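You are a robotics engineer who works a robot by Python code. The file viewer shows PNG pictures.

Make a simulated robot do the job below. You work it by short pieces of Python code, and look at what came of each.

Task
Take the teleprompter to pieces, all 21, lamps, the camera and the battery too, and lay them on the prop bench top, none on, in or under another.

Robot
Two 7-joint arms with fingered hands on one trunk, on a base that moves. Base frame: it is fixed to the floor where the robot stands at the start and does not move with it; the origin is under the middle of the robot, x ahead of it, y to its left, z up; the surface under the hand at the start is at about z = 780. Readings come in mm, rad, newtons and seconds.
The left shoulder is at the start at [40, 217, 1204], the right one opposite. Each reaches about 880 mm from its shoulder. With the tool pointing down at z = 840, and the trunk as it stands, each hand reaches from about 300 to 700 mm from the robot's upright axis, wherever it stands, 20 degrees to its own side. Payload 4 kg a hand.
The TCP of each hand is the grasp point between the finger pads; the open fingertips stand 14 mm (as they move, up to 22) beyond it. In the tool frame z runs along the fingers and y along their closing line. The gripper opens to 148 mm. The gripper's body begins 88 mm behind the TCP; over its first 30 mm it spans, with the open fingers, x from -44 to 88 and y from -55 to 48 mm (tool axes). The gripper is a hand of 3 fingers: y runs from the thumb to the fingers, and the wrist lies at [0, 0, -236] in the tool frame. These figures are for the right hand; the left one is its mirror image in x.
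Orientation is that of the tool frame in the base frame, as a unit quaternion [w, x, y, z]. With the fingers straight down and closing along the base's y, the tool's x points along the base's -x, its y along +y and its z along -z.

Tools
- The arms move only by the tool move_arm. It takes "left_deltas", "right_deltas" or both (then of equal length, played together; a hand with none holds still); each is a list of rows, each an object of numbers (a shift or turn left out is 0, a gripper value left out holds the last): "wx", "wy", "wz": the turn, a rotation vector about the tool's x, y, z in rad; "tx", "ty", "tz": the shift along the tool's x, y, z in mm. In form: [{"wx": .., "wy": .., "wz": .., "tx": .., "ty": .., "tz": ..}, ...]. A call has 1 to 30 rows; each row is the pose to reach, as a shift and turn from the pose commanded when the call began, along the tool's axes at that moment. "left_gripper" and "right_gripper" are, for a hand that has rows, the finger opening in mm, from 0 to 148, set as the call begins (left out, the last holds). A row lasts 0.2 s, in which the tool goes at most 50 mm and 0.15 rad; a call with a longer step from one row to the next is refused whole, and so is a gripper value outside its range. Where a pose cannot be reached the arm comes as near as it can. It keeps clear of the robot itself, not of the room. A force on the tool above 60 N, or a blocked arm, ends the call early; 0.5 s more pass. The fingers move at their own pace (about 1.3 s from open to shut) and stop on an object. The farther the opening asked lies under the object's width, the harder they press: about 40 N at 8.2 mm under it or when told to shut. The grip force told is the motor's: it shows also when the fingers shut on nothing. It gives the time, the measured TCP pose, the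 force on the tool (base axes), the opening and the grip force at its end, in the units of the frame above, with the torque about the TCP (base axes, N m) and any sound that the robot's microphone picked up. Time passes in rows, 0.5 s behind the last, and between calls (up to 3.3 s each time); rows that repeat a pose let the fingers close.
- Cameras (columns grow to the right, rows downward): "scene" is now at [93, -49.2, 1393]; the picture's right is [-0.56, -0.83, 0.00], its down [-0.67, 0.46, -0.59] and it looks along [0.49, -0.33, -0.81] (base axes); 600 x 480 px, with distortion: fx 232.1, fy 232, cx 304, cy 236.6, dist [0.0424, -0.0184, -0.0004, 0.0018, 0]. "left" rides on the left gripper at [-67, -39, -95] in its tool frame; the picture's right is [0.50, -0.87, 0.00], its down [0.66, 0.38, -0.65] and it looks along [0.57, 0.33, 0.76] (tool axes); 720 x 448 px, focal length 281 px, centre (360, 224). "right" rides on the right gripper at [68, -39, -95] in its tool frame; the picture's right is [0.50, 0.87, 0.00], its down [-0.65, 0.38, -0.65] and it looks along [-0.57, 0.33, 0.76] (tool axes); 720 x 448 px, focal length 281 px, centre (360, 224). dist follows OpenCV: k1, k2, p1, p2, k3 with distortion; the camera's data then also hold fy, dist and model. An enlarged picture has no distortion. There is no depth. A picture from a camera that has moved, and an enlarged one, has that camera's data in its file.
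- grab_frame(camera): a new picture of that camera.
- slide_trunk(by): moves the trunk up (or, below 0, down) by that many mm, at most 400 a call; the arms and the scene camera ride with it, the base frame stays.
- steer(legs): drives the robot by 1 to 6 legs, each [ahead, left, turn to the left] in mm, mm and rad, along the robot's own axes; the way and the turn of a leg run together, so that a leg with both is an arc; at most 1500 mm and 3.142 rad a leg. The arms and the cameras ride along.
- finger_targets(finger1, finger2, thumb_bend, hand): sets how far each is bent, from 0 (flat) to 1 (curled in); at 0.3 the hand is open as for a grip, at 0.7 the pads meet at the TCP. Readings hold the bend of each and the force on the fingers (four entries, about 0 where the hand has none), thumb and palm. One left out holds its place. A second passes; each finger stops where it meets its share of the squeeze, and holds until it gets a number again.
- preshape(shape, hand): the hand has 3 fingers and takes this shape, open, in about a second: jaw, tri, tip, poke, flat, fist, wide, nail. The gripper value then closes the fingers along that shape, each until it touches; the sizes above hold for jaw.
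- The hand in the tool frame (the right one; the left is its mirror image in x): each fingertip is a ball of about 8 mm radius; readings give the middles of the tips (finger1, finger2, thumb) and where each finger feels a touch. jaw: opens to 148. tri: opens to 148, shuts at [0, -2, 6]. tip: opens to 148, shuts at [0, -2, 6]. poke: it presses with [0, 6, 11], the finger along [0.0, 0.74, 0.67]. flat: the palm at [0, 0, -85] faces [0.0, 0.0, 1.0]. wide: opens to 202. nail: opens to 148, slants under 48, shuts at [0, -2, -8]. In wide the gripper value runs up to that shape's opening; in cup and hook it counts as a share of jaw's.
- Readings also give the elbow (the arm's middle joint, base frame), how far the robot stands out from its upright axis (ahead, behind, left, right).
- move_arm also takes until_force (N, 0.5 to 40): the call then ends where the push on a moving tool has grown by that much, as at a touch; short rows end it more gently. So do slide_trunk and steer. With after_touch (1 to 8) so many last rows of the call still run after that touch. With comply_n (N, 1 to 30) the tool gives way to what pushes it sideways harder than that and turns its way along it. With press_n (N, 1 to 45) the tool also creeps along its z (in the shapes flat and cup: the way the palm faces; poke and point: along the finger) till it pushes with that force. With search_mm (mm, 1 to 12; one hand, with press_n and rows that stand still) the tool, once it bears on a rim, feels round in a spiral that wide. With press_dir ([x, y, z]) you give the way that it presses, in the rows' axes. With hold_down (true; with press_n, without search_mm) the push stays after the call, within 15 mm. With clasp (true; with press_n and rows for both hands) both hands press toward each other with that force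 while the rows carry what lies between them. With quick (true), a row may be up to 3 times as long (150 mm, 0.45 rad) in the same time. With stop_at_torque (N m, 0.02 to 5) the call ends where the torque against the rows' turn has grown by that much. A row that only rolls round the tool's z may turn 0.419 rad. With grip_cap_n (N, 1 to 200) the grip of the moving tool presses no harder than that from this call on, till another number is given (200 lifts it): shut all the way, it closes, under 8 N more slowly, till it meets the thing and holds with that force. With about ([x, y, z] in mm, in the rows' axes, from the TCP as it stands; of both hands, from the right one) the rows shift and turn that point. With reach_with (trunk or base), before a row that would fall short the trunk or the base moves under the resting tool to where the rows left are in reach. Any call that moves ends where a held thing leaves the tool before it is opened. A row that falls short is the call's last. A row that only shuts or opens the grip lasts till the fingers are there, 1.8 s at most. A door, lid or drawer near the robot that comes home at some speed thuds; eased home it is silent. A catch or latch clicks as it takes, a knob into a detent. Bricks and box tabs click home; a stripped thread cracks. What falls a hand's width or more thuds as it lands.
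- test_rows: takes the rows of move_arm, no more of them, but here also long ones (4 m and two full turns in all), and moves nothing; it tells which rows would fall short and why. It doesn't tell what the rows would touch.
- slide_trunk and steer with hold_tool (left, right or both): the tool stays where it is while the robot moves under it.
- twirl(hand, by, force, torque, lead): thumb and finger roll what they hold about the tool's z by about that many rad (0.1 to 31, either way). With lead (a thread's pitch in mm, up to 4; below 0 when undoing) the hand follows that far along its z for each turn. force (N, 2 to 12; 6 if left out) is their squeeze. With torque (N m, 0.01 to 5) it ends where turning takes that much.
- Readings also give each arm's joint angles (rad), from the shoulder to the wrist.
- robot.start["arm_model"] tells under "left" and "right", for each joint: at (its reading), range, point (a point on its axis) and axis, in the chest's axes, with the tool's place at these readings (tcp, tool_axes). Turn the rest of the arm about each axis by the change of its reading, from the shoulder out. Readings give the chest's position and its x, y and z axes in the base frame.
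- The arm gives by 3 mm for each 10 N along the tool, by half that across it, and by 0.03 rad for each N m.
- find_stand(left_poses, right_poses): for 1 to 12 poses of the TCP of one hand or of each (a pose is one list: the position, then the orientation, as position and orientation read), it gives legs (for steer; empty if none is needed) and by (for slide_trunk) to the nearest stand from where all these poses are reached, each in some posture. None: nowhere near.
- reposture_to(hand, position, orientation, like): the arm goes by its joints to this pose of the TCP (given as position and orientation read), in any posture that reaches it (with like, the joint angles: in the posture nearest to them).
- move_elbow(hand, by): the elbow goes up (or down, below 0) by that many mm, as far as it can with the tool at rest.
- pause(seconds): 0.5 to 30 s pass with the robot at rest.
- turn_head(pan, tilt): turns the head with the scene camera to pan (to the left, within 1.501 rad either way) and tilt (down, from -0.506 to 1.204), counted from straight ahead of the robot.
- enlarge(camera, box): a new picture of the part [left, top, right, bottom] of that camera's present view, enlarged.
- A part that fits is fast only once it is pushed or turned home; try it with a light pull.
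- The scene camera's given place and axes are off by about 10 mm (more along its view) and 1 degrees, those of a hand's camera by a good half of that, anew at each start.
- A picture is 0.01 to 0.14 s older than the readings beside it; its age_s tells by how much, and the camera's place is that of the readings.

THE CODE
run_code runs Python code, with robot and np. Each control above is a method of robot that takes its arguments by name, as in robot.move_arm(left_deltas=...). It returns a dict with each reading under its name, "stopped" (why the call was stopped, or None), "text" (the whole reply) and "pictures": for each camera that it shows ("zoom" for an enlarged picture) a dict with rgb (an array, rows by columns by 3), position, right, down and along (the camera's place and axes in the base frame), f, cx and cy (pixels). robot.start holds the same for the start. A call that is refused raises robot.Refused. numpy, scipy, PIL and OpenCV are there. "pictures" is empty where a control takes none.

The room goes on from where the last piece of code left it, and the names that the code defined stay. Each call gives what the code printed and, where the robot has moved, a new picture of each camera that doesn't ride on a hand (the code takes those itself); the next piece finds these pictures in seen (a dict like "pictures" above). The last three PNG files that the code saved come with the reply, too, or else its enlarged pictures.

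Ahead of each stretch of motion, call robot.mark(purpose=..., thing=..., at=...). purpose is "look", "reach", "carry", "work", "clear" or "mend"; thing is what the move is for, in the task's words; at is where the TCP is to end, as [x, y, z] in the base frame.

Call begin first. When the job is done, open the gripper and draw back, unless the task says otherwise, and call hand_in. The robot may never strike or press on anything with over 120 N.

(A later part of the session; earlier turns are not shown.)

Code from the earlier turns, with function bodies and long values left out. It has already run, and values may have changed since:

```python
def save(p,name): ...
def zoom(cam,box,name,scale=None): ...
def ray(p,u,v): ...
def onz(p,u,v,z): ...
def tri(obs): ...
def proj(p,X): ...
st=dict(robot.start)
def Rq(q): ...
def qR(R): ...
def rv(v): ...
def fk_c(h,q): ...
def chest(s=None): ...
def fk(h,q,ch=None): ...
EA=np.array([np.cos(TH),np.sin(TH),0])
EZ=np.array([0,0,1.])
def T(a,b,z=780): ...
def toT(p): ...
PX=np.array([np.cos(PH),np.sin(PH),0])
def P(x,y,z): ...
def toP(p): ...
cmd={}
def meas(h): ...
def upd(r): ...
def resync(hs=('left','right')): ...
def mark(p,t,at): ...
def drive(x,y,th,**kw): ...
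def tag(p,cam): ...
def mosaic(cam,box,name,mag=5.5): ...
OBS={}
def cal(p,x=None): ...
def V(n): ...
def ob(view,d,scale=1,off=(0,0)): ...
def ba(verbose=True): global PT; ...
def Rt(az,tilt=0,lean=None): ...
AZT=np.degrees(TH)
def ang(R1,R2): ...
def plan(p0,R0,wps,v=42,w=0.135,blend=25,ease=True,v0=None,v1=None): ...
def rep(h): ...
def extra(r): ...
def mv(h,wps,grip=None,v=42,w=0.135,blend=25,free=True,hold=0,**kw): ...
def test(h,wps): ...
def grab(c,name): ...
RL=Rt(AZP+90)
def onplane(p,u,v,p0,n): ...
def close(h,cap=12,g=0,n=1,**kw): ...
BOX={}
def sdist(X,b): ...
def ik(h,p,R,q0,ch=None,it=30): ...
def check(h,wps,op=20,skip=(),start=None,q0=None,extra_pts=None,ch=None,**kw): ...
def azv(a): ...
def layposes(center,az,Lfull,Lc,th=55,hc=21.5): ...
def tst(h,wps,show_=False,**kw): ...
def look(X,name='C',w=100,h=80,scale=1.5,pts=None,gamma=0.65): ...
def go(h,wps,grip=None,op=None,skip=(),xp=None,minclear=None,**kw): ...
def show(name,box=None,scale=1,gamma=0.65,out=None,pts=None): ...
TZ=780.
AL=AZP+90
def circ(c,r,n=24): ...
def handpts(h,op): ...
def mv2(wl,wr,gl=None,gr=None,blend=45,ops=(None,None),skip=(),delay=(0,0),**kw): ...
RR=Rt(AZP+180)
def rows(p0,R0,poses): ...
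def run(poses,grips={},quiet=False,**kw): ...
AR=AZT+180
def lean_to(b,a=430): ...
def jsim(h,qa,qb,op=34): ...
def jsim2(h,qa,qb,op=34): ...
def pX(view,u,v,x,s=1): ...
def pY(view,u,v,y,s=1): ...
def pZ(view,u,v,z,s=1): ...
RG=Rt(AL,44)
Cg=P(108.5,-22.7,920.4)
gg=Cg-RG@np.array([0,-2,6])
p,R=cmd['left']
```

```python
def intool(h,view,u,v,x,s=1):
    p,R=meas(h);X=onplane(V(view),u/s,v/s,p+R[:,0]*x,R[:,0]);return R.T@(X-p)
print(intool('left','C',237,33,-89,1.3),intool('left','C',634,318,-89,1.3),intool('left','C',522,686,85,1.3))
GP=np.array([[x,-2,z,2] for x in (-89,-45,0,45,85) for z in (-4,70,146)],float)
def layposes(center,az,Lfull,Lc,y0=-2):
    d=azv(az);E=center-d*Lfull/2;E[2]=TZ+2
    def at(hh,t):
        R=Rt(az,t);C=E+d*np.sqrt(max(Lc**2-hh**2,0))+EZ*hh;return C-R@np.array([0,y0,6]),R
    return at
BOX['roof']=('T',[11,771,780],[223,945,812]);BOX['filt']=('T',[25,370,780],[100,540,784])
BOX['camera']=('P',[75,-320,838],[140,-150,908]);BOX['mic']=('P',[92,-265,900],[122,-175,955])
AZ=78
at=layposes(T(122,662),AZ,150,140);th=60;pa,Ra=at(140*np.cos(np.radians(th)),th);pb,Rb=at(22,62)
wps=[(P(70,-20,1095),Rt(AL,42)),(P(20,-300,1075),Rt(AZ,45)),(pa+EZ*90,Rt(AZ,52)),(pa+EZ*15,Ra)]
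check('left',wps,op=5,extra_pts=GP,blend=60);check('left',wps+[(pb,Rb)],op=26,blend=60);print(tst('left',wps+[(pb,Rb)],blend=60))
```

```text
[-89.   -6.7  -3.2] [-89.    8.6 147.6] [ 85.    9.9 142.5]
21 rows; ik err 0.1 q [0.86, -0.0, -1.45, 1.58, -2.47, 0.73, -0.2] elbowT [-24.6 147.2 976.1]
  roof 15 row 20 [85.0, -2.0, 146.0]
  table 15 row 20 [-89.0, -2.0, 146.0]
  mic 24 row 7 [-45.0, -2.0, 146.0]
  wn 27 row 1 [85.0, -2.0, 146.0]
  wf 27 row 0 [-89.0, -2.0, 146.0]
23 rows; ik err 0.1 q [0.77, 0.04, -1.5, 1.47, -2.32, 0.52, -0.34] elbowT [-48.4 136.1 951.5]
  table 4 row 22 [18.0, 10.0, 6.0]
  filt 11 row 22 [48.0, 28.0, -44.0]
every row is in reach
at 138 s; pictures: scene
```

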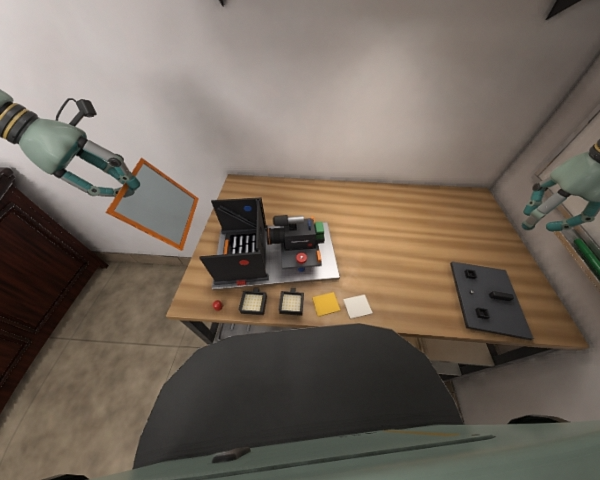

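```python
GP=np.array([[x,-2+z*0.12,z,2] for x in (-89,-45,0,45,85) for z in (-4,70,146)],float)
at=layposes(T(124,656),AZ,150,140);pa,Ra=at(80,58);pb,Rb=at(22,62)
wps=[(P(70,-10,1112),Rt(AL,42)),(P(10,-300,1090),Rt(AZ,45)),(pa+EZ*90,Rt(AZ,52)),(pa+EZ*20,Ra)]
mark('carry','glass',pb)
r=go('left',wps,op=5,xp=GP,blend=60,v=34)
print(st['left_fingertips'],st['left_touch'])
look(T(124,656,810),w=130,h=100,scale=1.3);grab('right','r3');show('r3',scale=1.2)
```

```text
25 rows; ik err 0.1 q [0.91, -0.02, -1.45, 1.61, -2.48, 0.8, -0.17] elbowT [-12.6 149.6 990.8]
  table 11 row 24 [-89.0, 16.0, 146.0]
  wn 22 row 1 [85.0, 16.0, 146.0]
  wf 23 row 1 [-89.0, 16.0, 146.0]
  roof 26 row 24 [85.0, 16.0, 146.0]
  mic 27 row 9 [-89.0, 16.0, 146.0]
  > left joints allow a turn about the tool's z of: [4.014, -1.92]
l P [ -52.  -510.5  883.7] T [113.1 612.2] err [-0.8 -0.8  0.2] 0.005 F [0.2, 0.3, -1.3] M [0.05, -0.04, 0.01] open 3.5 gf 21.9 [0.0, 0.0, 0.0, 0.1, 19.6, 0.0] t 143.5
  q [0.892, -0.002, -1.435, 1.644, -2.51, 0.82, -0.164] elbowT [-14.7 146.1 987. ]
[[-3.8, 3.7, 4.9], [6.3, 5.1, 3.5], [-0.3, -8.0, 5.0]] [None, None, [-0.2, -4.3, 2.0]]
_t (715, 927, 3) offset (0, 0) scale 1.3
_t (538, 864, 3) offset (0, 0) scale 1.2
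at 143 s; pictures: scene, C.png, r3.png
```

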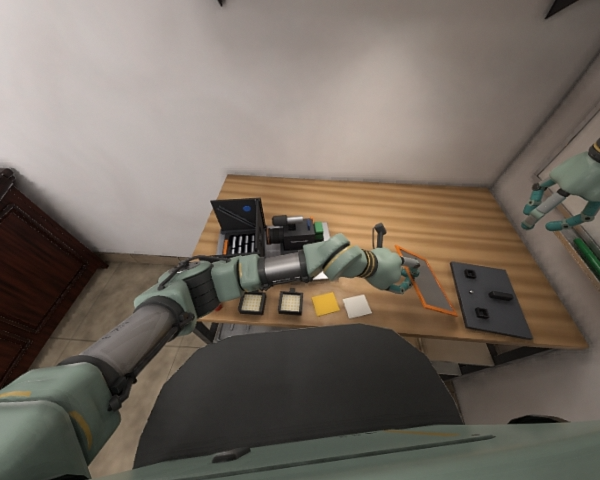

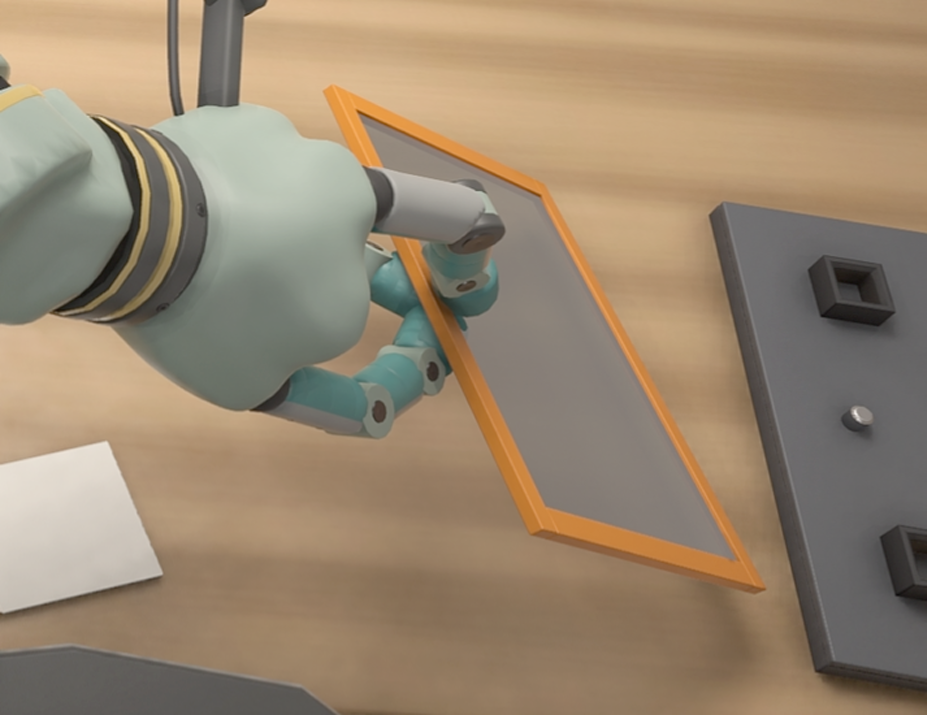

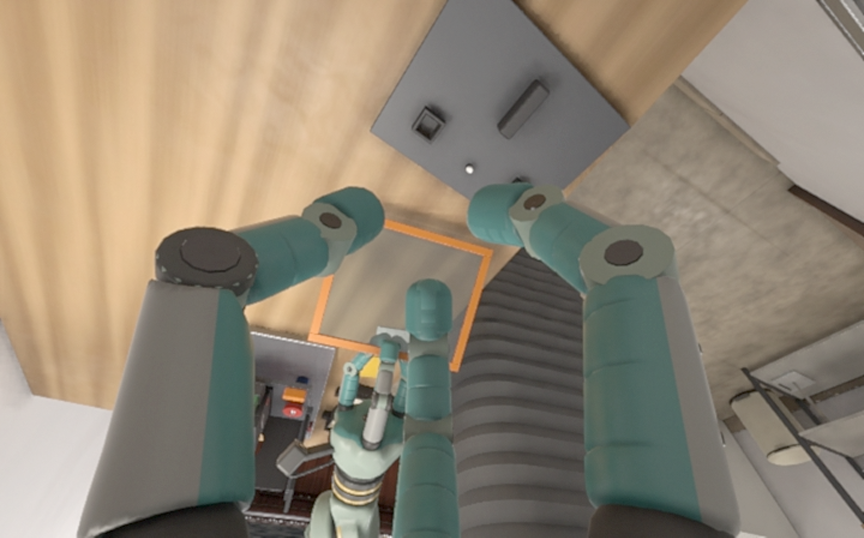

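```python
p,R=meas('left')
for uv,x in [((765,589),85),((543,183),-89),((541,530),85),((333,86),-89)]:
    t=intool('left','C',*uv,x,1.3);print(t,toT(p+R@t))
arc=[at(hh,t) for hh,t in [(80,58),(60,60),(40,61.5),(22,62)]]
r=mv('left',[(arc[0][0],arc[0][1],12)]+[(a,b,13) for a,b in arc[1:]],blend=20)
print(st['left_fingertips'],st['left_touch'])
look(T(124,656,800),w=130,h=100,scale=1.3);grab('left','l6');show('l6',scale=1.2)
```

```text
[ 85.   25.  189.4] [ 64.7 775.4 762.3]
[-89.   12.9 167.7] [231.2 723.9 784.8]
[85.   1.   1.2] [ 30.5 632.1 881.9]
[-89.   -2.3   3.5] [200.7 595.9 884.2]
  > left joints allow a turn about the tool's z of: [3.665, -1.396]
l P [ -54.3 -489.2  805.8] T [107.3 591.6] err [-2.1 -2.6  0.7] 0.010 F [0.4, -0.2, 0.7] M [-0.18, 0.05, 0.03] open 3.5 gf 21.6 [0.0, 0.0, 0.1, 0.1, 26.9, 0.0] t 145.6
[[-4.1, 5.7, 4.8], [5.6, 6.3, 3.9], [0.1, -6.7, 5.1]] [None, None, [0.1, -2.9, 6.6]]
_t (711, 930, 3) offset (0, 0) scale 1.3
_t (538, 864, 3) offset (0, 0) scale 1.2
at 146 s; pictures: scene, C.png, l6.png
```

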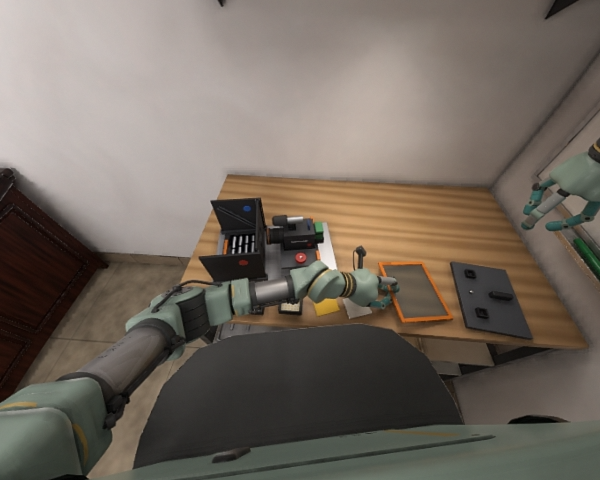

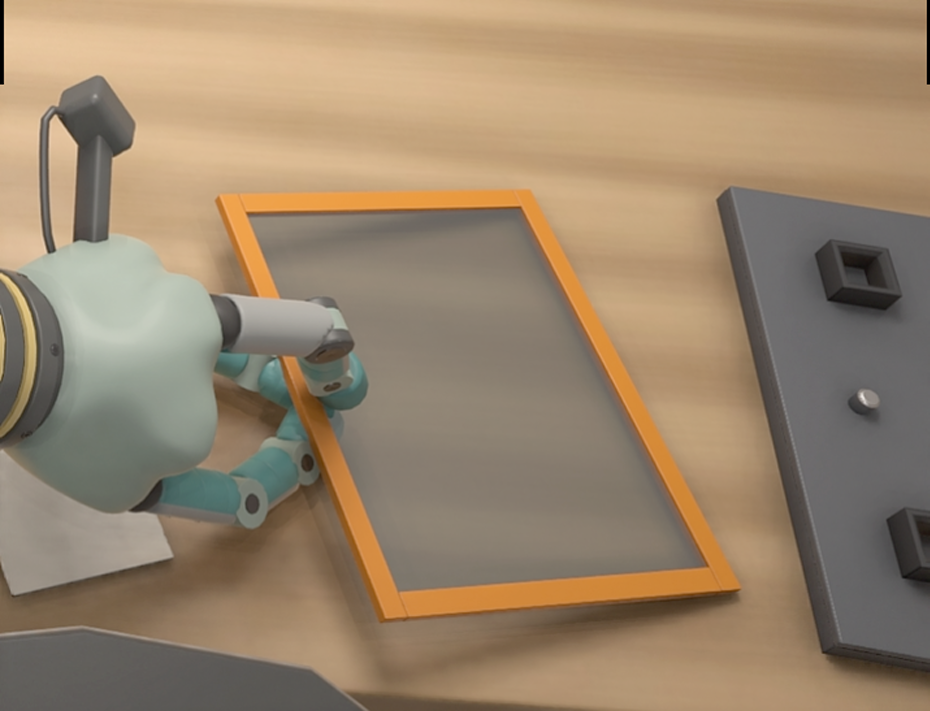

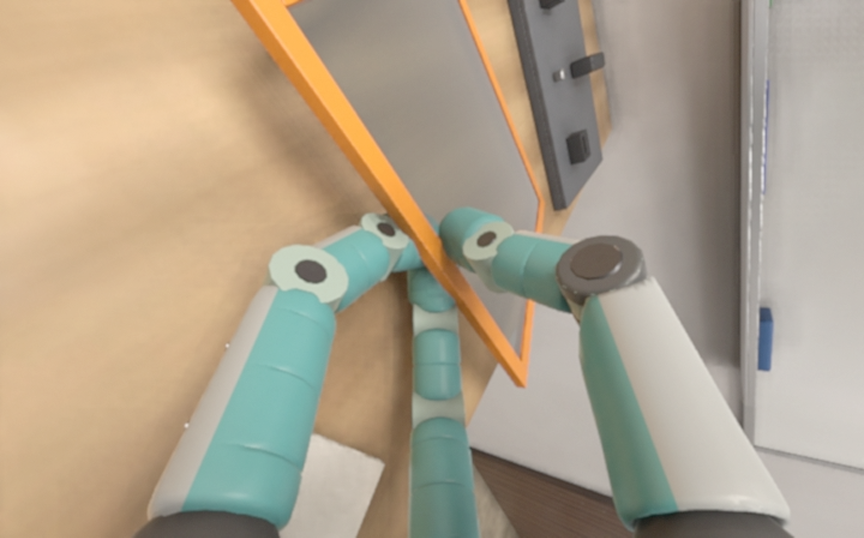

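```python
def slip_out(h,az,thing,grip=26,back=26,rise=50,tilt=50):
    p,R=meas(h);d=azv(az)
    mark('clear',thing,p+d*(back+6)+EZ*rise)
    return mv(h,[(p+d*4+EZ*1.5,R,3),(p+d*back+EZ*3,R,9),(p+d*(back+6)+EZ*rise,Rt(az,tilt),28)],grip=grip,blend=15)
r=slip_out('left',AZ,'glass')
look(T(124,656,800),w=130,h=100,scale=1.3)
```

```text
> left joints allow a turn about the tool's z of: [4.014, -3.84]
l P [ -54.2 -454.7  856.4] T [101.6 557.6] err [2.6 1.9 0.6] 0.006 F [0.0, 0.0, 0.3] M [0.0, -0.01, 0.01] open 26.3 gf 0.0 [0.0, 0.0, 0.0, 0.1, 0.1, 0.1] t 147.5
_t (711, 930, 3) offset (0, 0) scale 1.3
at 148 s; pictures: scene, C.png
```

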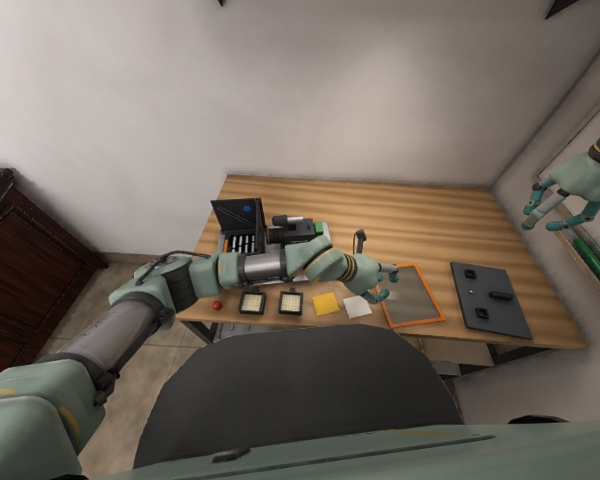

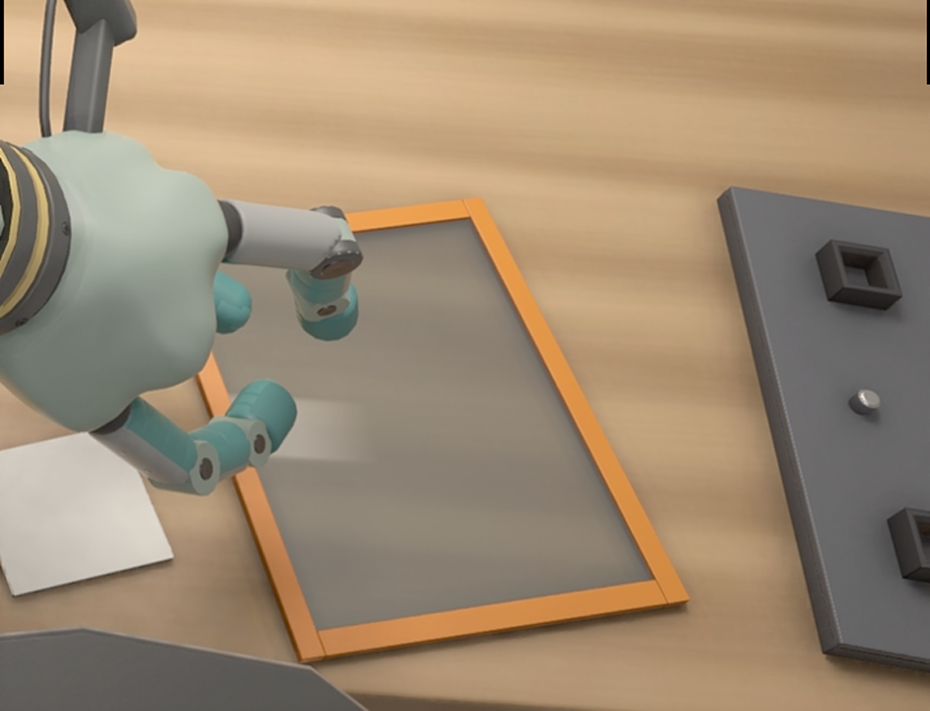

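```python
print('glass',[toT(onz(V('C'),u/1.3,v/1.3,784)) for u,v in [(302,660),(689,600),(482,198)]])
BOX['glass']=('T',[12,535,780],[225,725,785])
print('mic',[pX('D',u,v,108,1.5) for u,v in [(680,295),(800,290),(936,285),(845,365),(870,257),(870,318),(750,250),(750,338)]])
p,R=meas('left')
wl=[(T(60,480,960),Rt(85,25)),(T(60,280,1050),Rt(110,5)),(T(120,-60,1050),RR)]
gm=P(104,-232,942)
wr=[(T(200,560,1040),Rt(160)),(gm+EZ*62,RR)]
mark('reach','microphone',gm)
r=mv2(wl,wr,gr=42,delay=(0,9))
if r:
    mosaic('right',[230,0,520,270],'r5',3.6);show('r5',gamma=0.55,pts=[P(108,y,936) for y in (-178,-218,-232,-263)])
```

```text
glass [array([ 11. , 580.3, 784. ]), array([ 42.9, 726.6, 784. ]), array([213.6, 690. , 784. ])]
mic [array([ 108. , -180.8,  936.2]), array([ 108. , -219.3,  934.9]), array([ 108. , -263.6,  933.1]), array([ 108. , -233.2,  895.8]), array([ 108. , -242.2,  948.3]), array([ 108. , -241.9,  919. ]), array([ 108. , -204.3,  955. ]), array([ 108. , -201.9,  913. ])]
19 rows; ik err 0.2 q [1.71, 1.01, -1.54, 1.65, -2.21, 2.12, -0.08] elbowT [-137.8 -159.7 1244.4]
16 rows; ik err 0.0 q [1.61, 0.21, -1.54, 1.42, 2.25, -1.98, -1.29] elbowT [ 136.8  577.9 1226.2]
  > left joints allow a turn about the tool's z of: [2.967, -3.491]
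  > right joints allow a turn about the tool's z of: [5.061, -2.269]
l P [  68.9  151.1 1045.3] T [120.5 -60.3] err [ 0.6  0.1 -4.7] 0.008 F [0.3, -1.0, -0.5] M [-0.02, -0.03, 0.03] open 26.3 gf 0.0 [0.0, 0.0, 0.0, 0.0, 0.2, 0.0] t 154.0
r P [ 100.3 -229.8 1003. ] T [215.8 309.8] err [-3.   3.1 -1. ] 0.003 F [-0.2, 0.3, -0.8] M [0.02, 0.02, -0.02] open 41.9 gf 0.1 [0.1, 0.1, 0.0, 0.0, 0.0, 0.0] t 154.0
  q [1.716, 1.021, -1.567, 1.679, -2.185, 2.07, -0.042] elbowT [-143.8 -161.6 1245.5]
  q [1.62, 0.225, -1.567, 1.468, 2.243, -1.936, -1.272] elbowT [ 135.1  582.5 1235.8]
_t (969, 1044, 3) offset (0, 0) scale 1
at 154 s; pictures: scene, r5.png
```

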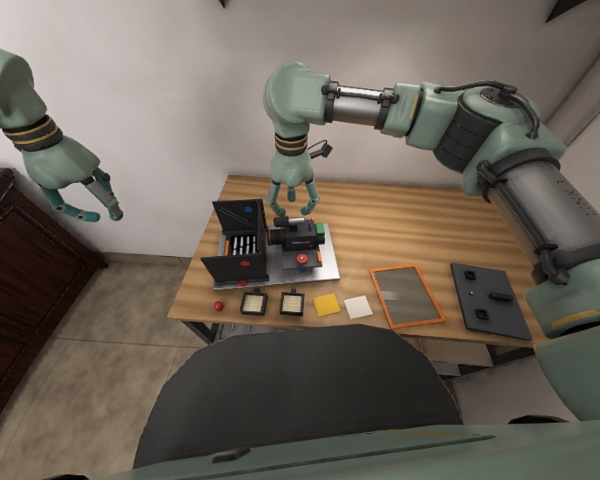

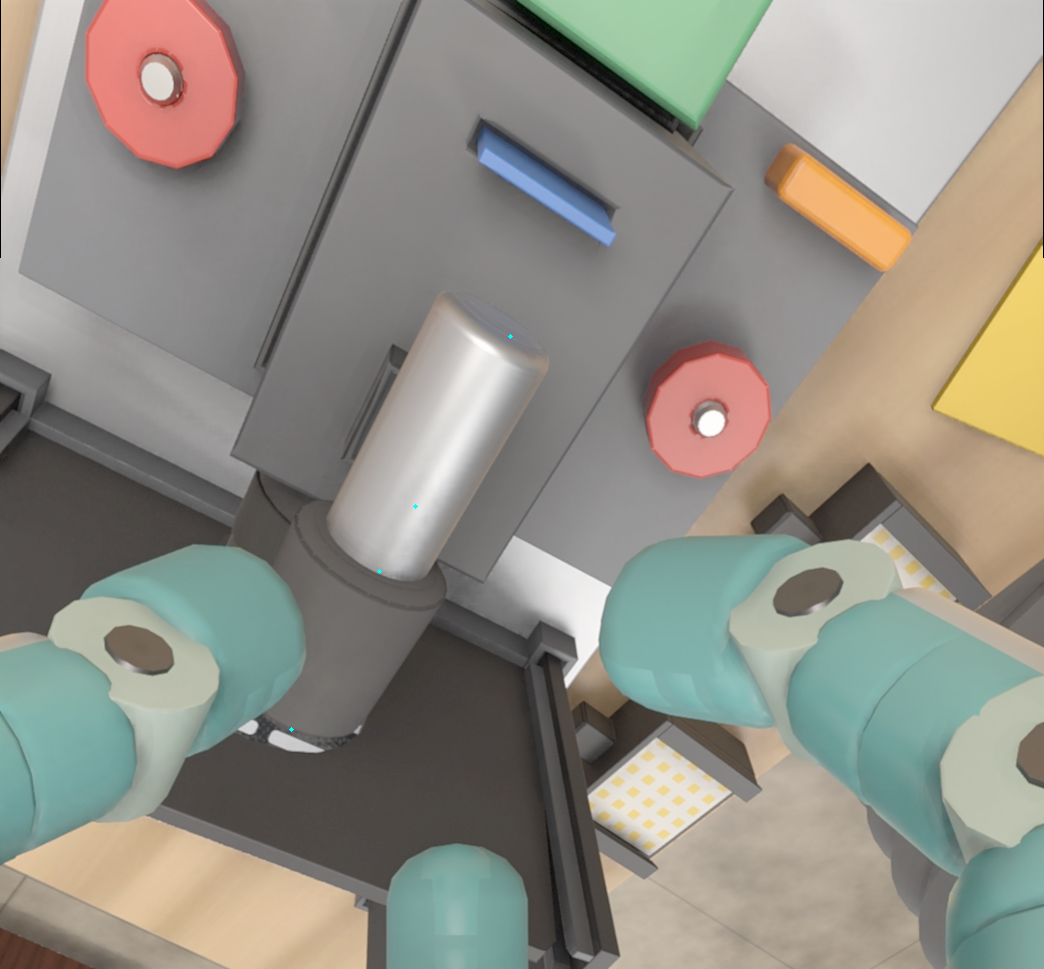

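```python
ob('r5',dict(stud_n=(711,423),stud_f=(158,82),cam_nr=(733,188),cam_nl=(484,581),cam_fl=(232,456),bat_nl=(695,127),card_f=(480,157),card_n=(611,242),sh_fl=(20,272),wn_r=(619,959),tab_nf=(791,168),tab_nn=(899,251)))
ob('D',dict(cam_nl=(777,423),card_f=(977,286),card_n=(984,338),bat_nl=(1037,385),tab_nf=(1052,542),tab_nn=(1063,610),sh_fl=(738,339)),1.5)
ob('r0',dict(stud_f=(521,439),card_f=(548,421),card_n=(580,393)),2)
ob('s1',dict(cam_nl=(428,411),card_f=(631,200),card_n=(666,263),bat_nl=(735,318)),2)
del OBS['bat_nr']['r0']
ba(False)
for k in 'stud_n stud_f cam_nr cam_nl cam_fl bat_nl bat_nr bat_fr card_f card_n sh_fl sh_nl sh_nr tab_nf tab_nn wn_r'.split():
    if k in PT: print(k,toP(PT[k]))
def cyl_line(obs):
    N=[];b=[]
    for view,s,(u1,v1),(u2,v2) in obs:
        o,d1=ray(V(view),u1/s,v1/s);_,d2=ray(V(view),u2/s,v2/s);d=d1+d2
        d=np.array([d@PX,d[2]]);n=np.array([-d[1],d[0]])/np.linalg.norm(d);oo=toP(o)[[0,2]];N.append(n);b.append(n@oo)
    return np.linalg.solve(np.array(N),np.array(b))
print('tube axis X,z',cyl_line([('D',1.5,(870,257),(870,318)),('r5',1,(385,405),(495,462))]))
print([pZ('r5',u,v,934) for u,v in [(385,405),(495,462),(497,325),(385,545)]],[pZ('r5',u,v,916) for u,v in [(393,346),(343,458)]])
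```

```text
scene [-12.9   3.1  16.1] [0.17, 0.61, -0.5]
left [-2.4  1.3  1.3] [-0.23, -0.17, 0.33]
right [ 2.6 -3.3  0.9] [-0.69, -0.27, 0.51]
rms 1.14 [(np.float64(9.1), 'sh_fl', 'D'), (np.float64(2.9), 'wn_r', 'l10'), (np.float64(2.6), 'wn_r', 'r5'), (np.float64(2.6), 'roof_fr', 'r0')]
stud_n [  41.8 -249.2  855.9]
stud_f [ 177.  -248.9  855.4]
cam_nr [  81.5 -291.6  900.6]
cam_nl [  81.2 -208.   901.3]
bat_nl [  91.7 -295.4  898. ]
bat_nr [  90.7 -316.1  898.5]
bat_fr [ 129.4 -317.   896.9]
card_f [ 121.5 -277.   916.3]
card_n [  97.8 -277.1  916. ]
sh_fl [ 202.5 -183.8  809.3]
sh_nl [  22.2 -195.1  837.8]
sh_nr [  22.6 -304.   837.8]
tab_nf [  59.5 -298.3  852.5]
tab_nn [  29.9 -298.   855.2]
wn_r [  13.7 -151.   936.1]
tube axis X,z [109.8 932.4]
[array([ 119.9, -242.9,  934. ]), array([ 100.1, -243.5,  934. ]), array([ 110.5, -261.8,  934. ]), array([ 109.2, -221.4,  934. ])] [array([ 121.1, -246. ,  916. ]), array([ 120.3, -224.2,  916. ])]
at 154 s; pictures: none, as the robot has not moved
```

```python
del OBS['sh_fl'];ba(False)
for k in 'stud_n stud_f cam_nr cam_nl bat_nl bat_nr bat_fr card_f card_n sh_nl sh_nr wn_r'.split(): print(k,toP(PT[k]),end='; ')
ax=cyl_line([('D',1.5,(870,257),(870,318)),('r5',1,(385,405),(495,462))]);print('\naxis',ax,pZ('r5',497,325,ax[1]))
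gm=P(ax[0],-246,ax[1]+5.5)
mark('reach','microphone',gm)
r=go('right',[(gm+EZ*30,RL)],grip=43,skip=('mic',),blend=25)
r=mv('right',[(gm,RL)],v=18)
r=close('right',16,n=2)
look(gm);grab('right','r3');show('r3',scale=1.2)
```

```text
scene [-14.3   2.6  15.6] [0.12, 0.77, -0.55]
left [-2.3  1.5  1.4] [-0.22, -0.18, 0.38]
right [ 2.9 -2.7  0.2] [-0.59, -0.32, 0.46]
rms 0.82 [(np.float64(3.0), 'wn_r', 'l10'), (np.float64(2.6), 'wn_r', 'r5'), (np.float64(2.5), 'roof_fr', 'r0'), (np.float64(2.3), 'wh_n', 'B')]
stud_n [  41.7 -249.5  855.8]; stud_f [ 177.6 -248.8  854.5]; cam_nr [  81.4 -291.9  900.5]; cam_nl [  81.1 -208.1  901.3]; bat_nl [  91.6 -295.7  898. ]; bat_nr [  90.3 -316.4  898.9]; bat_fr [ 129.3 -317.4  897. ]; card_f [ 121.5 -277.2  916.2]; card_n [  97.7 -277.4  916. ]; sh_nl [  21.9 -195.4  837.7]; sh_nr [  22.4 -304.5  837.8]; wn_r [  13.5 -150.9  936.3]; 
axis [109.8 932.3] [ 110.2 -261.5  932.3]
13 rows; ik err 0.2 q [1.73, 0.23, -1.88, 1.44, 2.23, -1.58, 0.06] elbowT [ 135.2  580.5 1265.3]
  > right joints allow a turn about the tool's z of: [3.491, -3.665]
r P [ 109.  -247.7  968.8] T [227.4 326. ] err [-1.2 -1.4  1. ] 0.011 F [-0.6, -0.1, 0.3] M [-0.02, 0.02, 0.01] open 42.3 gf 0.0 [0.0, 0.1, 0.0, 0.1, 0.0, 0.0] t 157.1
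  q [1.738, 0.229, -1.874, 1.447, 2.243, -1.592, 0.066] elbowT [ 133.7  583.8 1268.3]
  > right joints allow a turn about the tool's z of: [3.491, -3.316]
r P [ 110.7 -245.3  937.9] T [228.7 323.3] err [1.1 0.5 0.1] 0.014 F [-0.1, 0.3, 0.8] M [-0.01, 0.0, -0.01] open 42.3 gf 0.1 [0.0, 0.0, 0.1, 0.0, 0.0, 0.1] t 158.3
  > right joints allow a turn about the tool's z of: [3.491, -3.316]
r P [ 111.1 -246.2  936.2] T [229.2 324.1] err [ 1.2 -0.5 -1.6] 0.015 F [-2.0, -0.1, 0.4] M [0.01, 0.02, -0.01] open 24.3 gf 15.6 [10.3, 8.3, 0.1, 0.0, 9.7, 0.1] t 160.9
  tips [[16.2, 8.1, 6.0], [-14.4, 7.5, 5.0], [0.2, -20.8, 4.8]] [0.65, 0.66, 0.62]
_t (778, 978, 3) offset (0, 0) scale 1.5
_t (538, 864, 3) offset (0, 0) scale 1.2
at 161 s; pictures: scene, C.png, r3.png
```

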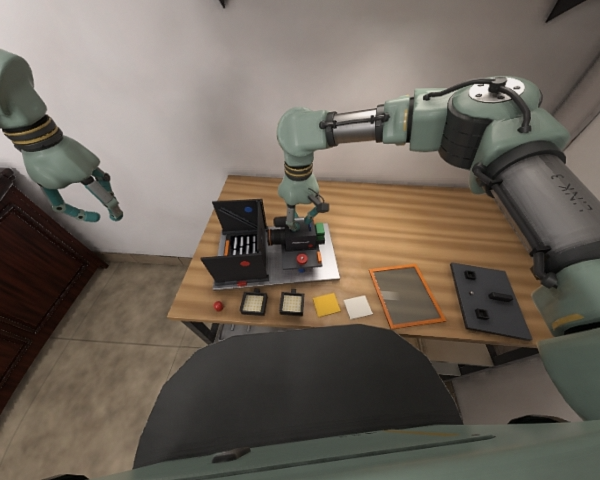

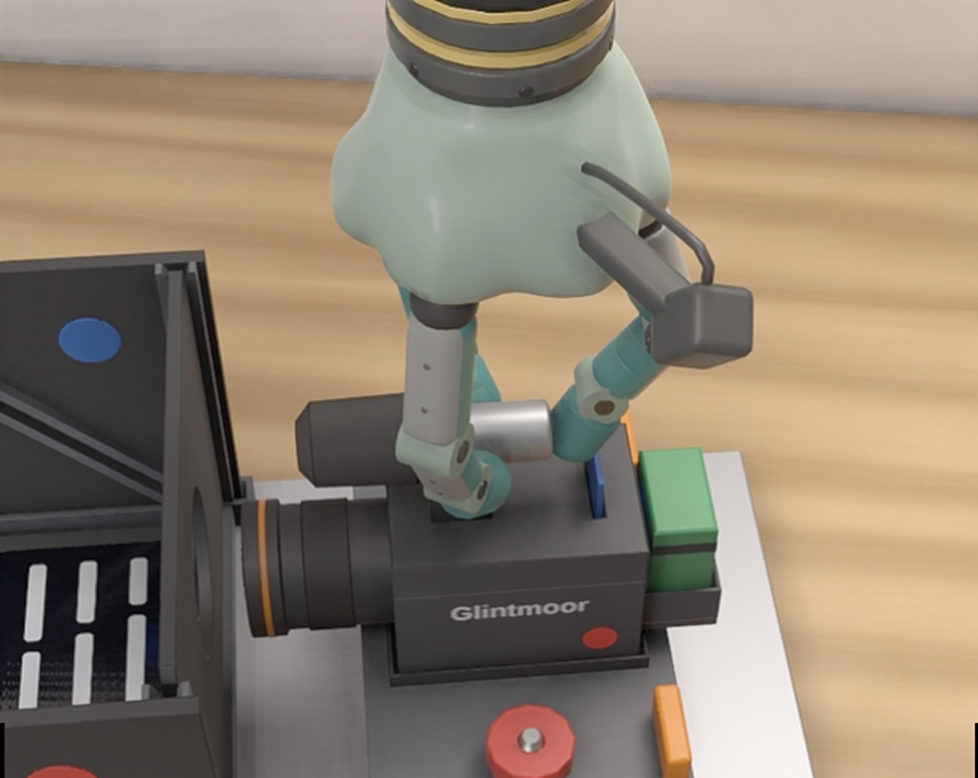

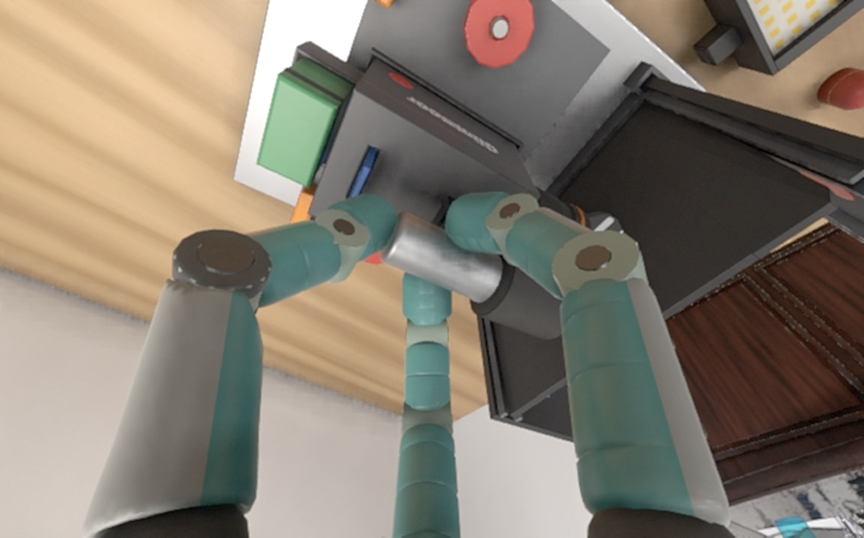

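```python
def sync(h): cmd[h]=(meas(h)[0],cmd[h][1] if ang(cmd[h][1],meas(h)[1])<0.0075 else meas(h)[1])
def mv(h,wps,grip=None,v=42,w=0.135,blend=25,free=True,hold=0,**kw):
    if free: sync(h)
    ps=plan(*cmd[h],wps,v,w,blend);ps+=[ps[-1]]*hold
    return run({h:ps},{h:grip},**kw)
mark('carry','microphone',T(250,500,810))
p,R=cmd['right']
r=mv('right',[(p+EZ*26,R)],v=8,free=False,until_force=14)
print(st['right_fingertips'],st['right_touch'])
look(gm);grab('right','r3');show('r3',scale=1.2)
```

```text
> right joints allow a turn about the tool's z of: [3.491, -3.665]
  > heard: pop
r P [ 108.4 -245.5  963.6] T [226.5 323.9] err [-1.2  0.9 -0.2] 0.014 F [-0.1, 0.5, -0.8] M [0.0, 0.01, 0.01] open 24.0 gf 10.6 [9.3, 8.5, 0.0, 0.1, 8.0, 0.0] t 163.3
[[14.6, 9.3, 6.4], [-14.1, 8.7, 4.6], [-0.3, -19.7, 5.6]] [[10.5, 8.9, 4.4], [-9.4, 8.4, 3.5], [-0.4, -14.7, 5.4]]
_t (778, 978, 3) offset (0, 0) scale 1.5
_t (538, 864, 3) offset (0, 0) scale 1.2
at 163 s; pictures: scene, C.png, r3.png
```

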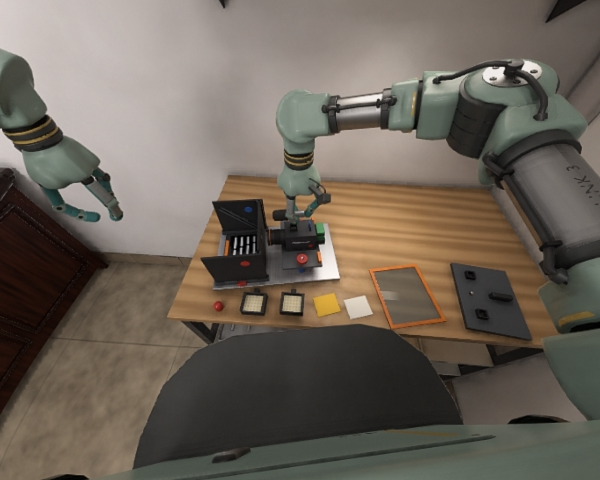

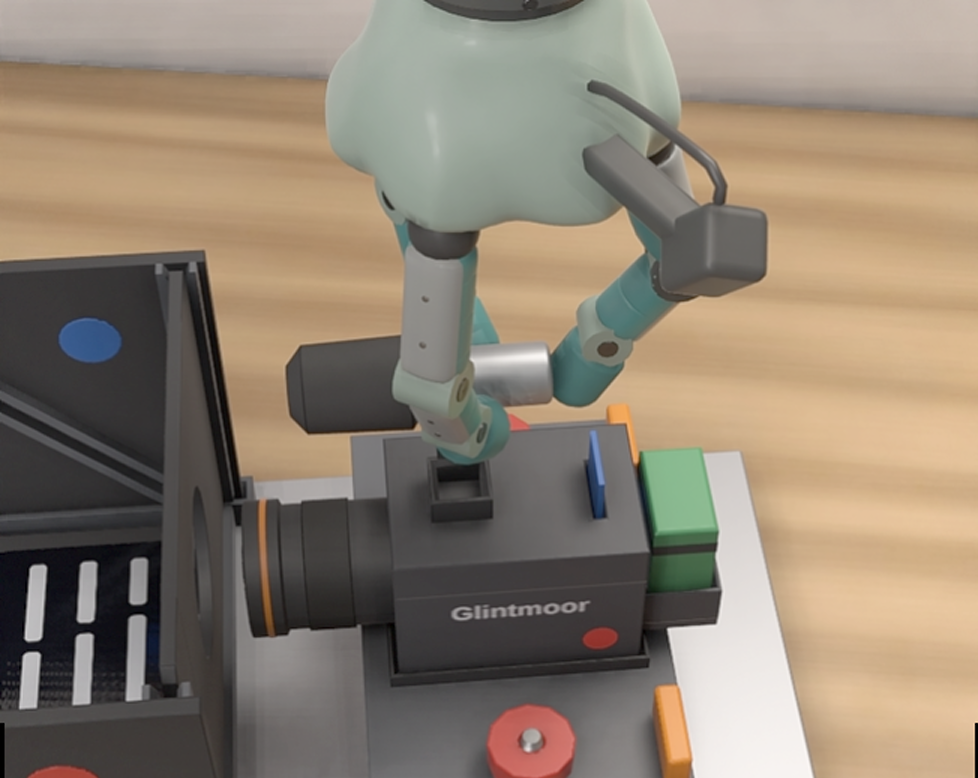

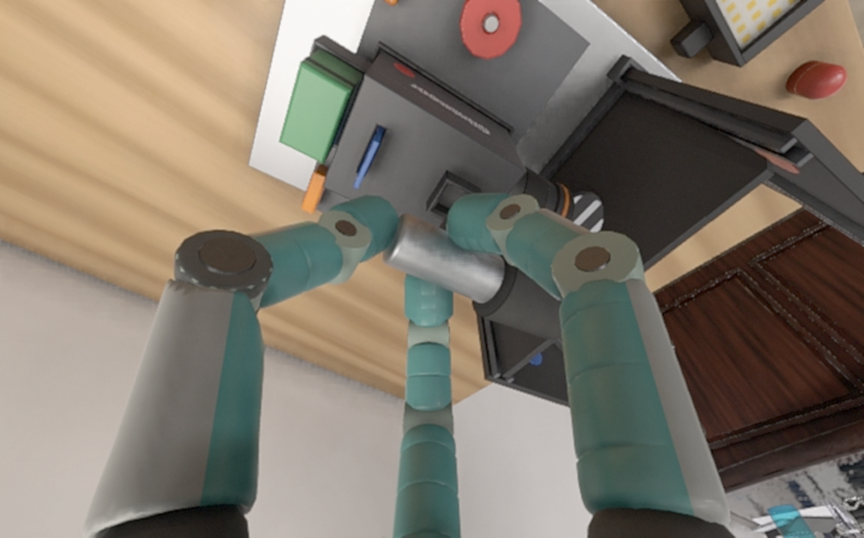

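```python
del BOX['mic']
MP=np.array([[0,y,4.5,15] for y in (35,55)]+[[0,-8,4.5,10],[0,11,29,7]],float)
Rm=Rt(AZT+90,44,AR);tp=T(255,532,810)
wps=[(P(110,-330,975),Rt(72,10,AR)),(tp+EZ*100,Rt(66,32,AR)),(tp+EZ*12,Rm)]
r=go('right',wps,op=20,xp=MP,blend=45)
r=mv('right',[(tp-EZ*6,Rm)],v=5,blend=10,until_force=2.5)
print(meas('right')[0][2],st['right_fingertips'])
look(tp);grab('right','r3');show('r3',scale=1.2)
```

```text
10 rows; ik err 0.1 q [1.33, 0.76, -2.08, 2.04, 0.68, -1.5, 0.83] elbowT [  79.1  770.8 1136.3]
  table 14 row 9 [0.0, 11.0, 29.0]
  camera 20 row 4 [0.0, 55.0, 4.0]
  glass 22 row 9 [20.0, 11.0, -1.0]
  > right joints allow a turn about the tool's z of: [3.84, -4.189]
r P [ 102.8 -456.1  819.3] T [256.5 532.5] err [ 1.2 -1.1 -2.7] 0.006 F [0.3, 0.3, 0.5] M [-0.01, 0.03, 0.0] open 24.0 gf 11.2 [11.1, 9.5, 0.0, 0.0, 7.1, 0.1] t 166.4
  q [1.325, 0.759, -2.063, 2.047, 0.686, -1.518, 0.834] elbowT [  78.7  775.6 1131.3]
  > right joints allow a turn about the tool's z of: [3.84, -4.189]
  > stopped in row 4 (right hand): the force on the tool changed by as much as was asked; the commanded pose now lies on the row's line, as far along as the tool got
r P [ 102.5 -454.8  807.6] T [256.1 531.2] err [1.3 0.2 3.6] 0.008 F [0.0, 1.1, 1.0] M [-0.02, -0.05, 0.0] open 24.0 gf 12.3 [12.2, 11.8, 0.0, 0.0, 8.2, 0.0] t 168.1
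807.6 [[14.6, 9.3, 6.4], [-14.1, 8.7, 4.6], [-0.9, -19.0, 4.6]]
_t (776, 972, 3) offset (0, 0) scale 1.5
_t (538, 864, 3) offset (0, 0) scale 1.2
at 168 s; pictures: scene, C.png, r3.png
```

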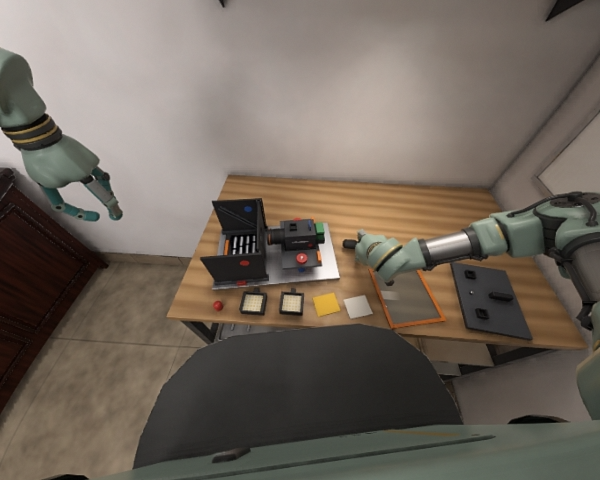

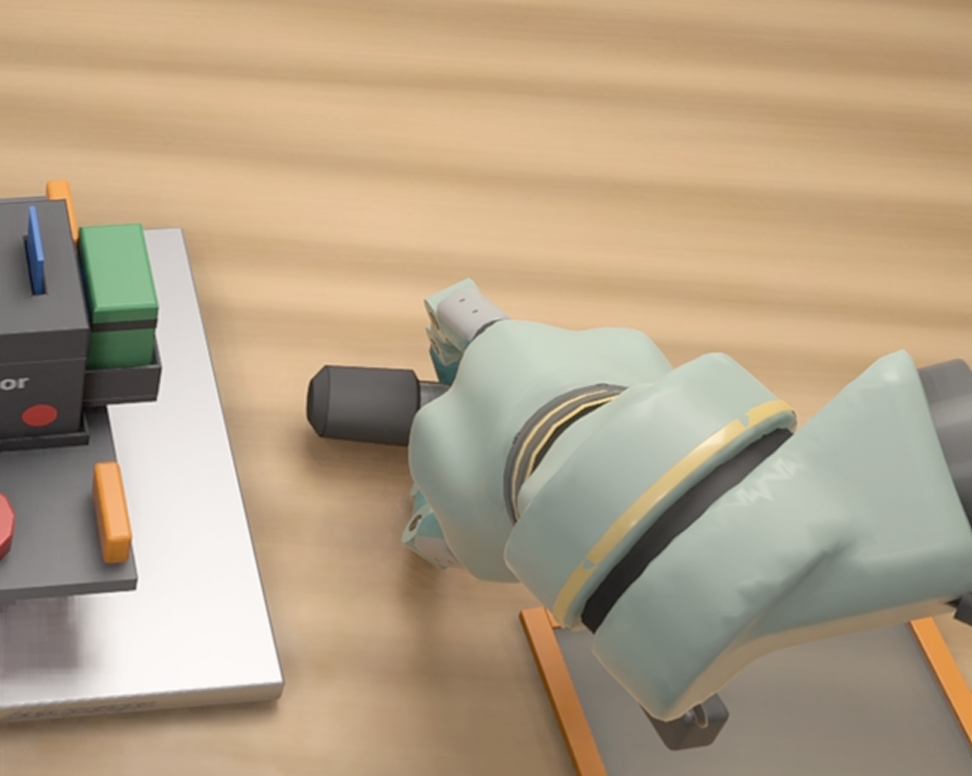

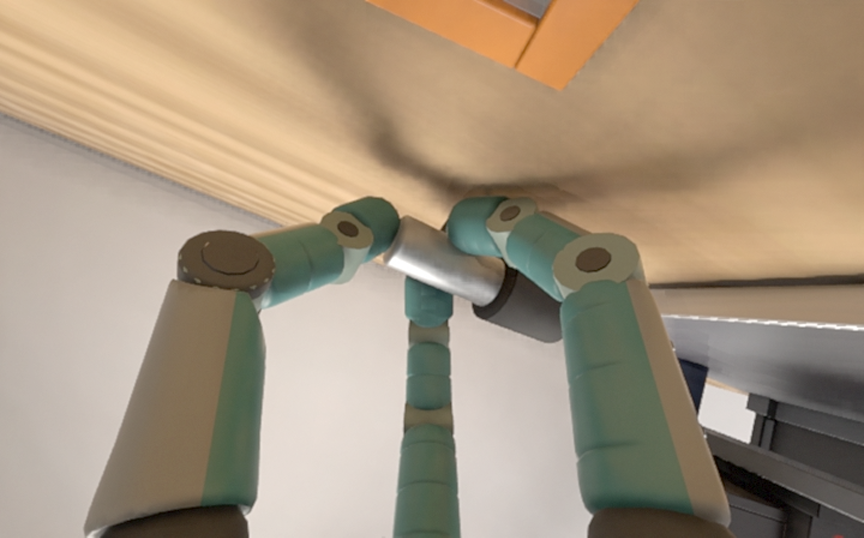

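```python
p,R=meas('right')
mark('clear','microphone',p-EA*30+EZ*60)
r=robot.finger_targets(hand='right',finger2=0.54,thumb_bend=0.56);upd(r);print(st['right_fingertips'],st['right_finger forces'])
r=mv('right',[(p-EA*18+EZ*0.5,R,7),(p-EA*30+EZ*12,R,14),(p-EA*34+EZ*60,Rt(68,30,AR),30)],blend=15)
look(tp);grab('right','r3');show('r3',scale=1.2)
```

```text
[[14.6, 9.3, 6.4], [-32.4, 19.1, 5.1], [-0.2, -32.8, 5.5]] [0.1, 0.0, 0.0, 0.0, 0.1, 0.0]
  > right joints allow a turn about the tool's z of: [2.618, -3.84]
r P [  69.2 -447.5  868.5] T [221.9 529.6] err [0.6 1.5 0.9] 0.006 F [-0.3, -0.6, 0.4] M [-0.01, 0.0, 0.0] open 29.6 gf 0.0 [0.0, 0.1, 0.0, 0.0, 0.0, 0.1] t 171.4
_t (776, 972, 3) offset (0, 0) scale 1.5
_t (538, 864, 3) offset (0, 0) scale 1.2
at 171 s; pictures: scene, C.png, r3.png
```

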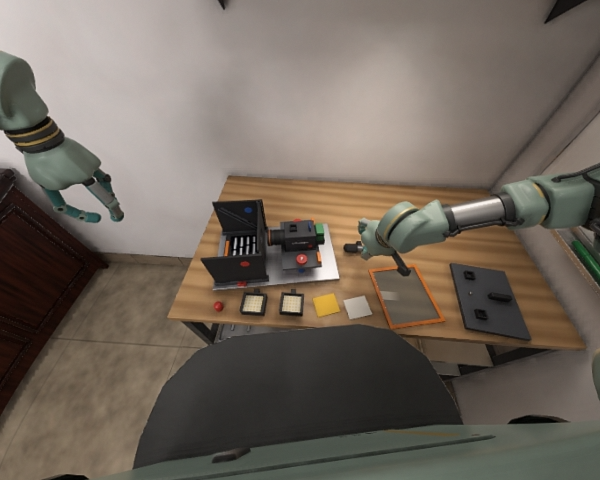

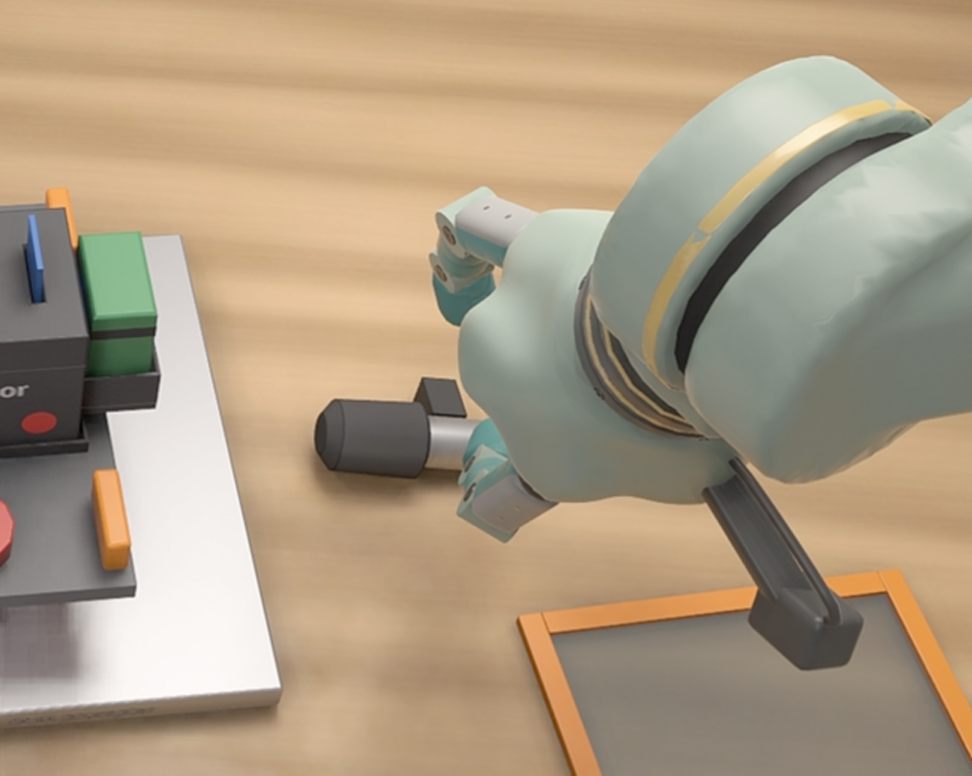

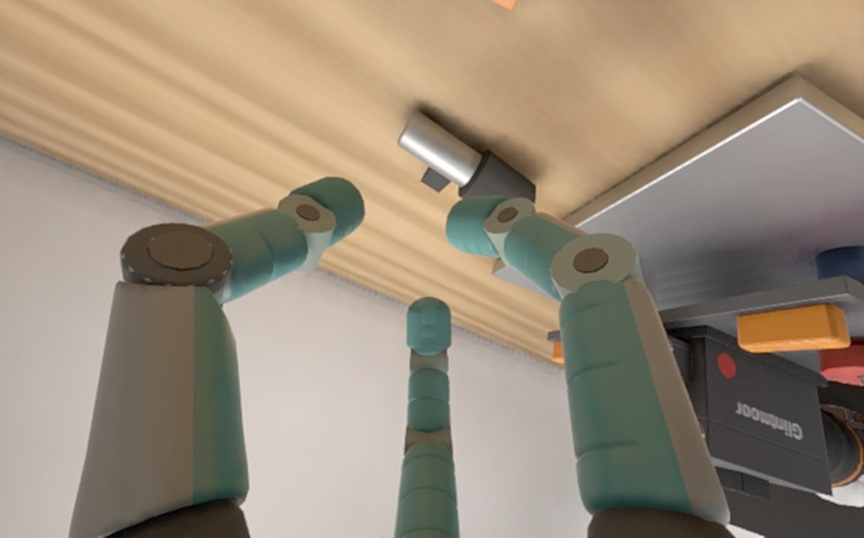

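```python
BOX['mic']=('T',[228,465,780],[280,552,811])
gb=P(109,-139,930)
wps=[(P(100,-370,965),Rt(72,12,AR)),(P(109,-200,985),RL),(gb+EZ*42,RL)]
mark('reach','back wall',gb)
r=go('right',wps,grip=26,blend=45)
mosaic('right',[230,30,560,330],'r6',3.2);show('r6',gamma=0.55,pts=[P(x,-141,934) for x in (21,60,109,160,196)])
```

```text
11 rows; ik err 0.1 q [1.71, -0.06, -1.87, 1.15, 2.31, -1.61, 0.07] elbowT [ 116.4  477.2 1260.5]
  wb 24 row 10 [18.0, 10.0, 6.0]
  > right joints allow a turn about the tool's z of: [3.316, -3.665]
r P [ 108.6 -140.9  972.1] T [209.  220.8] err [-0.9 -1.8  0.1] 0.006 F [-0.2, 0.7, 0.5] M [0.02, -0.03, -0.01] open 26.2 gf 0.1 [0.0, 0.0, 0.0, 0.0, 0.1, 0.0] t 174.1
  q [1.705, -0.052, -1.841, 1.18, 2.292, -1.639, 0.113] elbowT [ 117.9  483.1 1257.9]
_t (960, 1056, 3) offset (0, 0) scale 1
at 174 s; pictures: scene, r6.png
```

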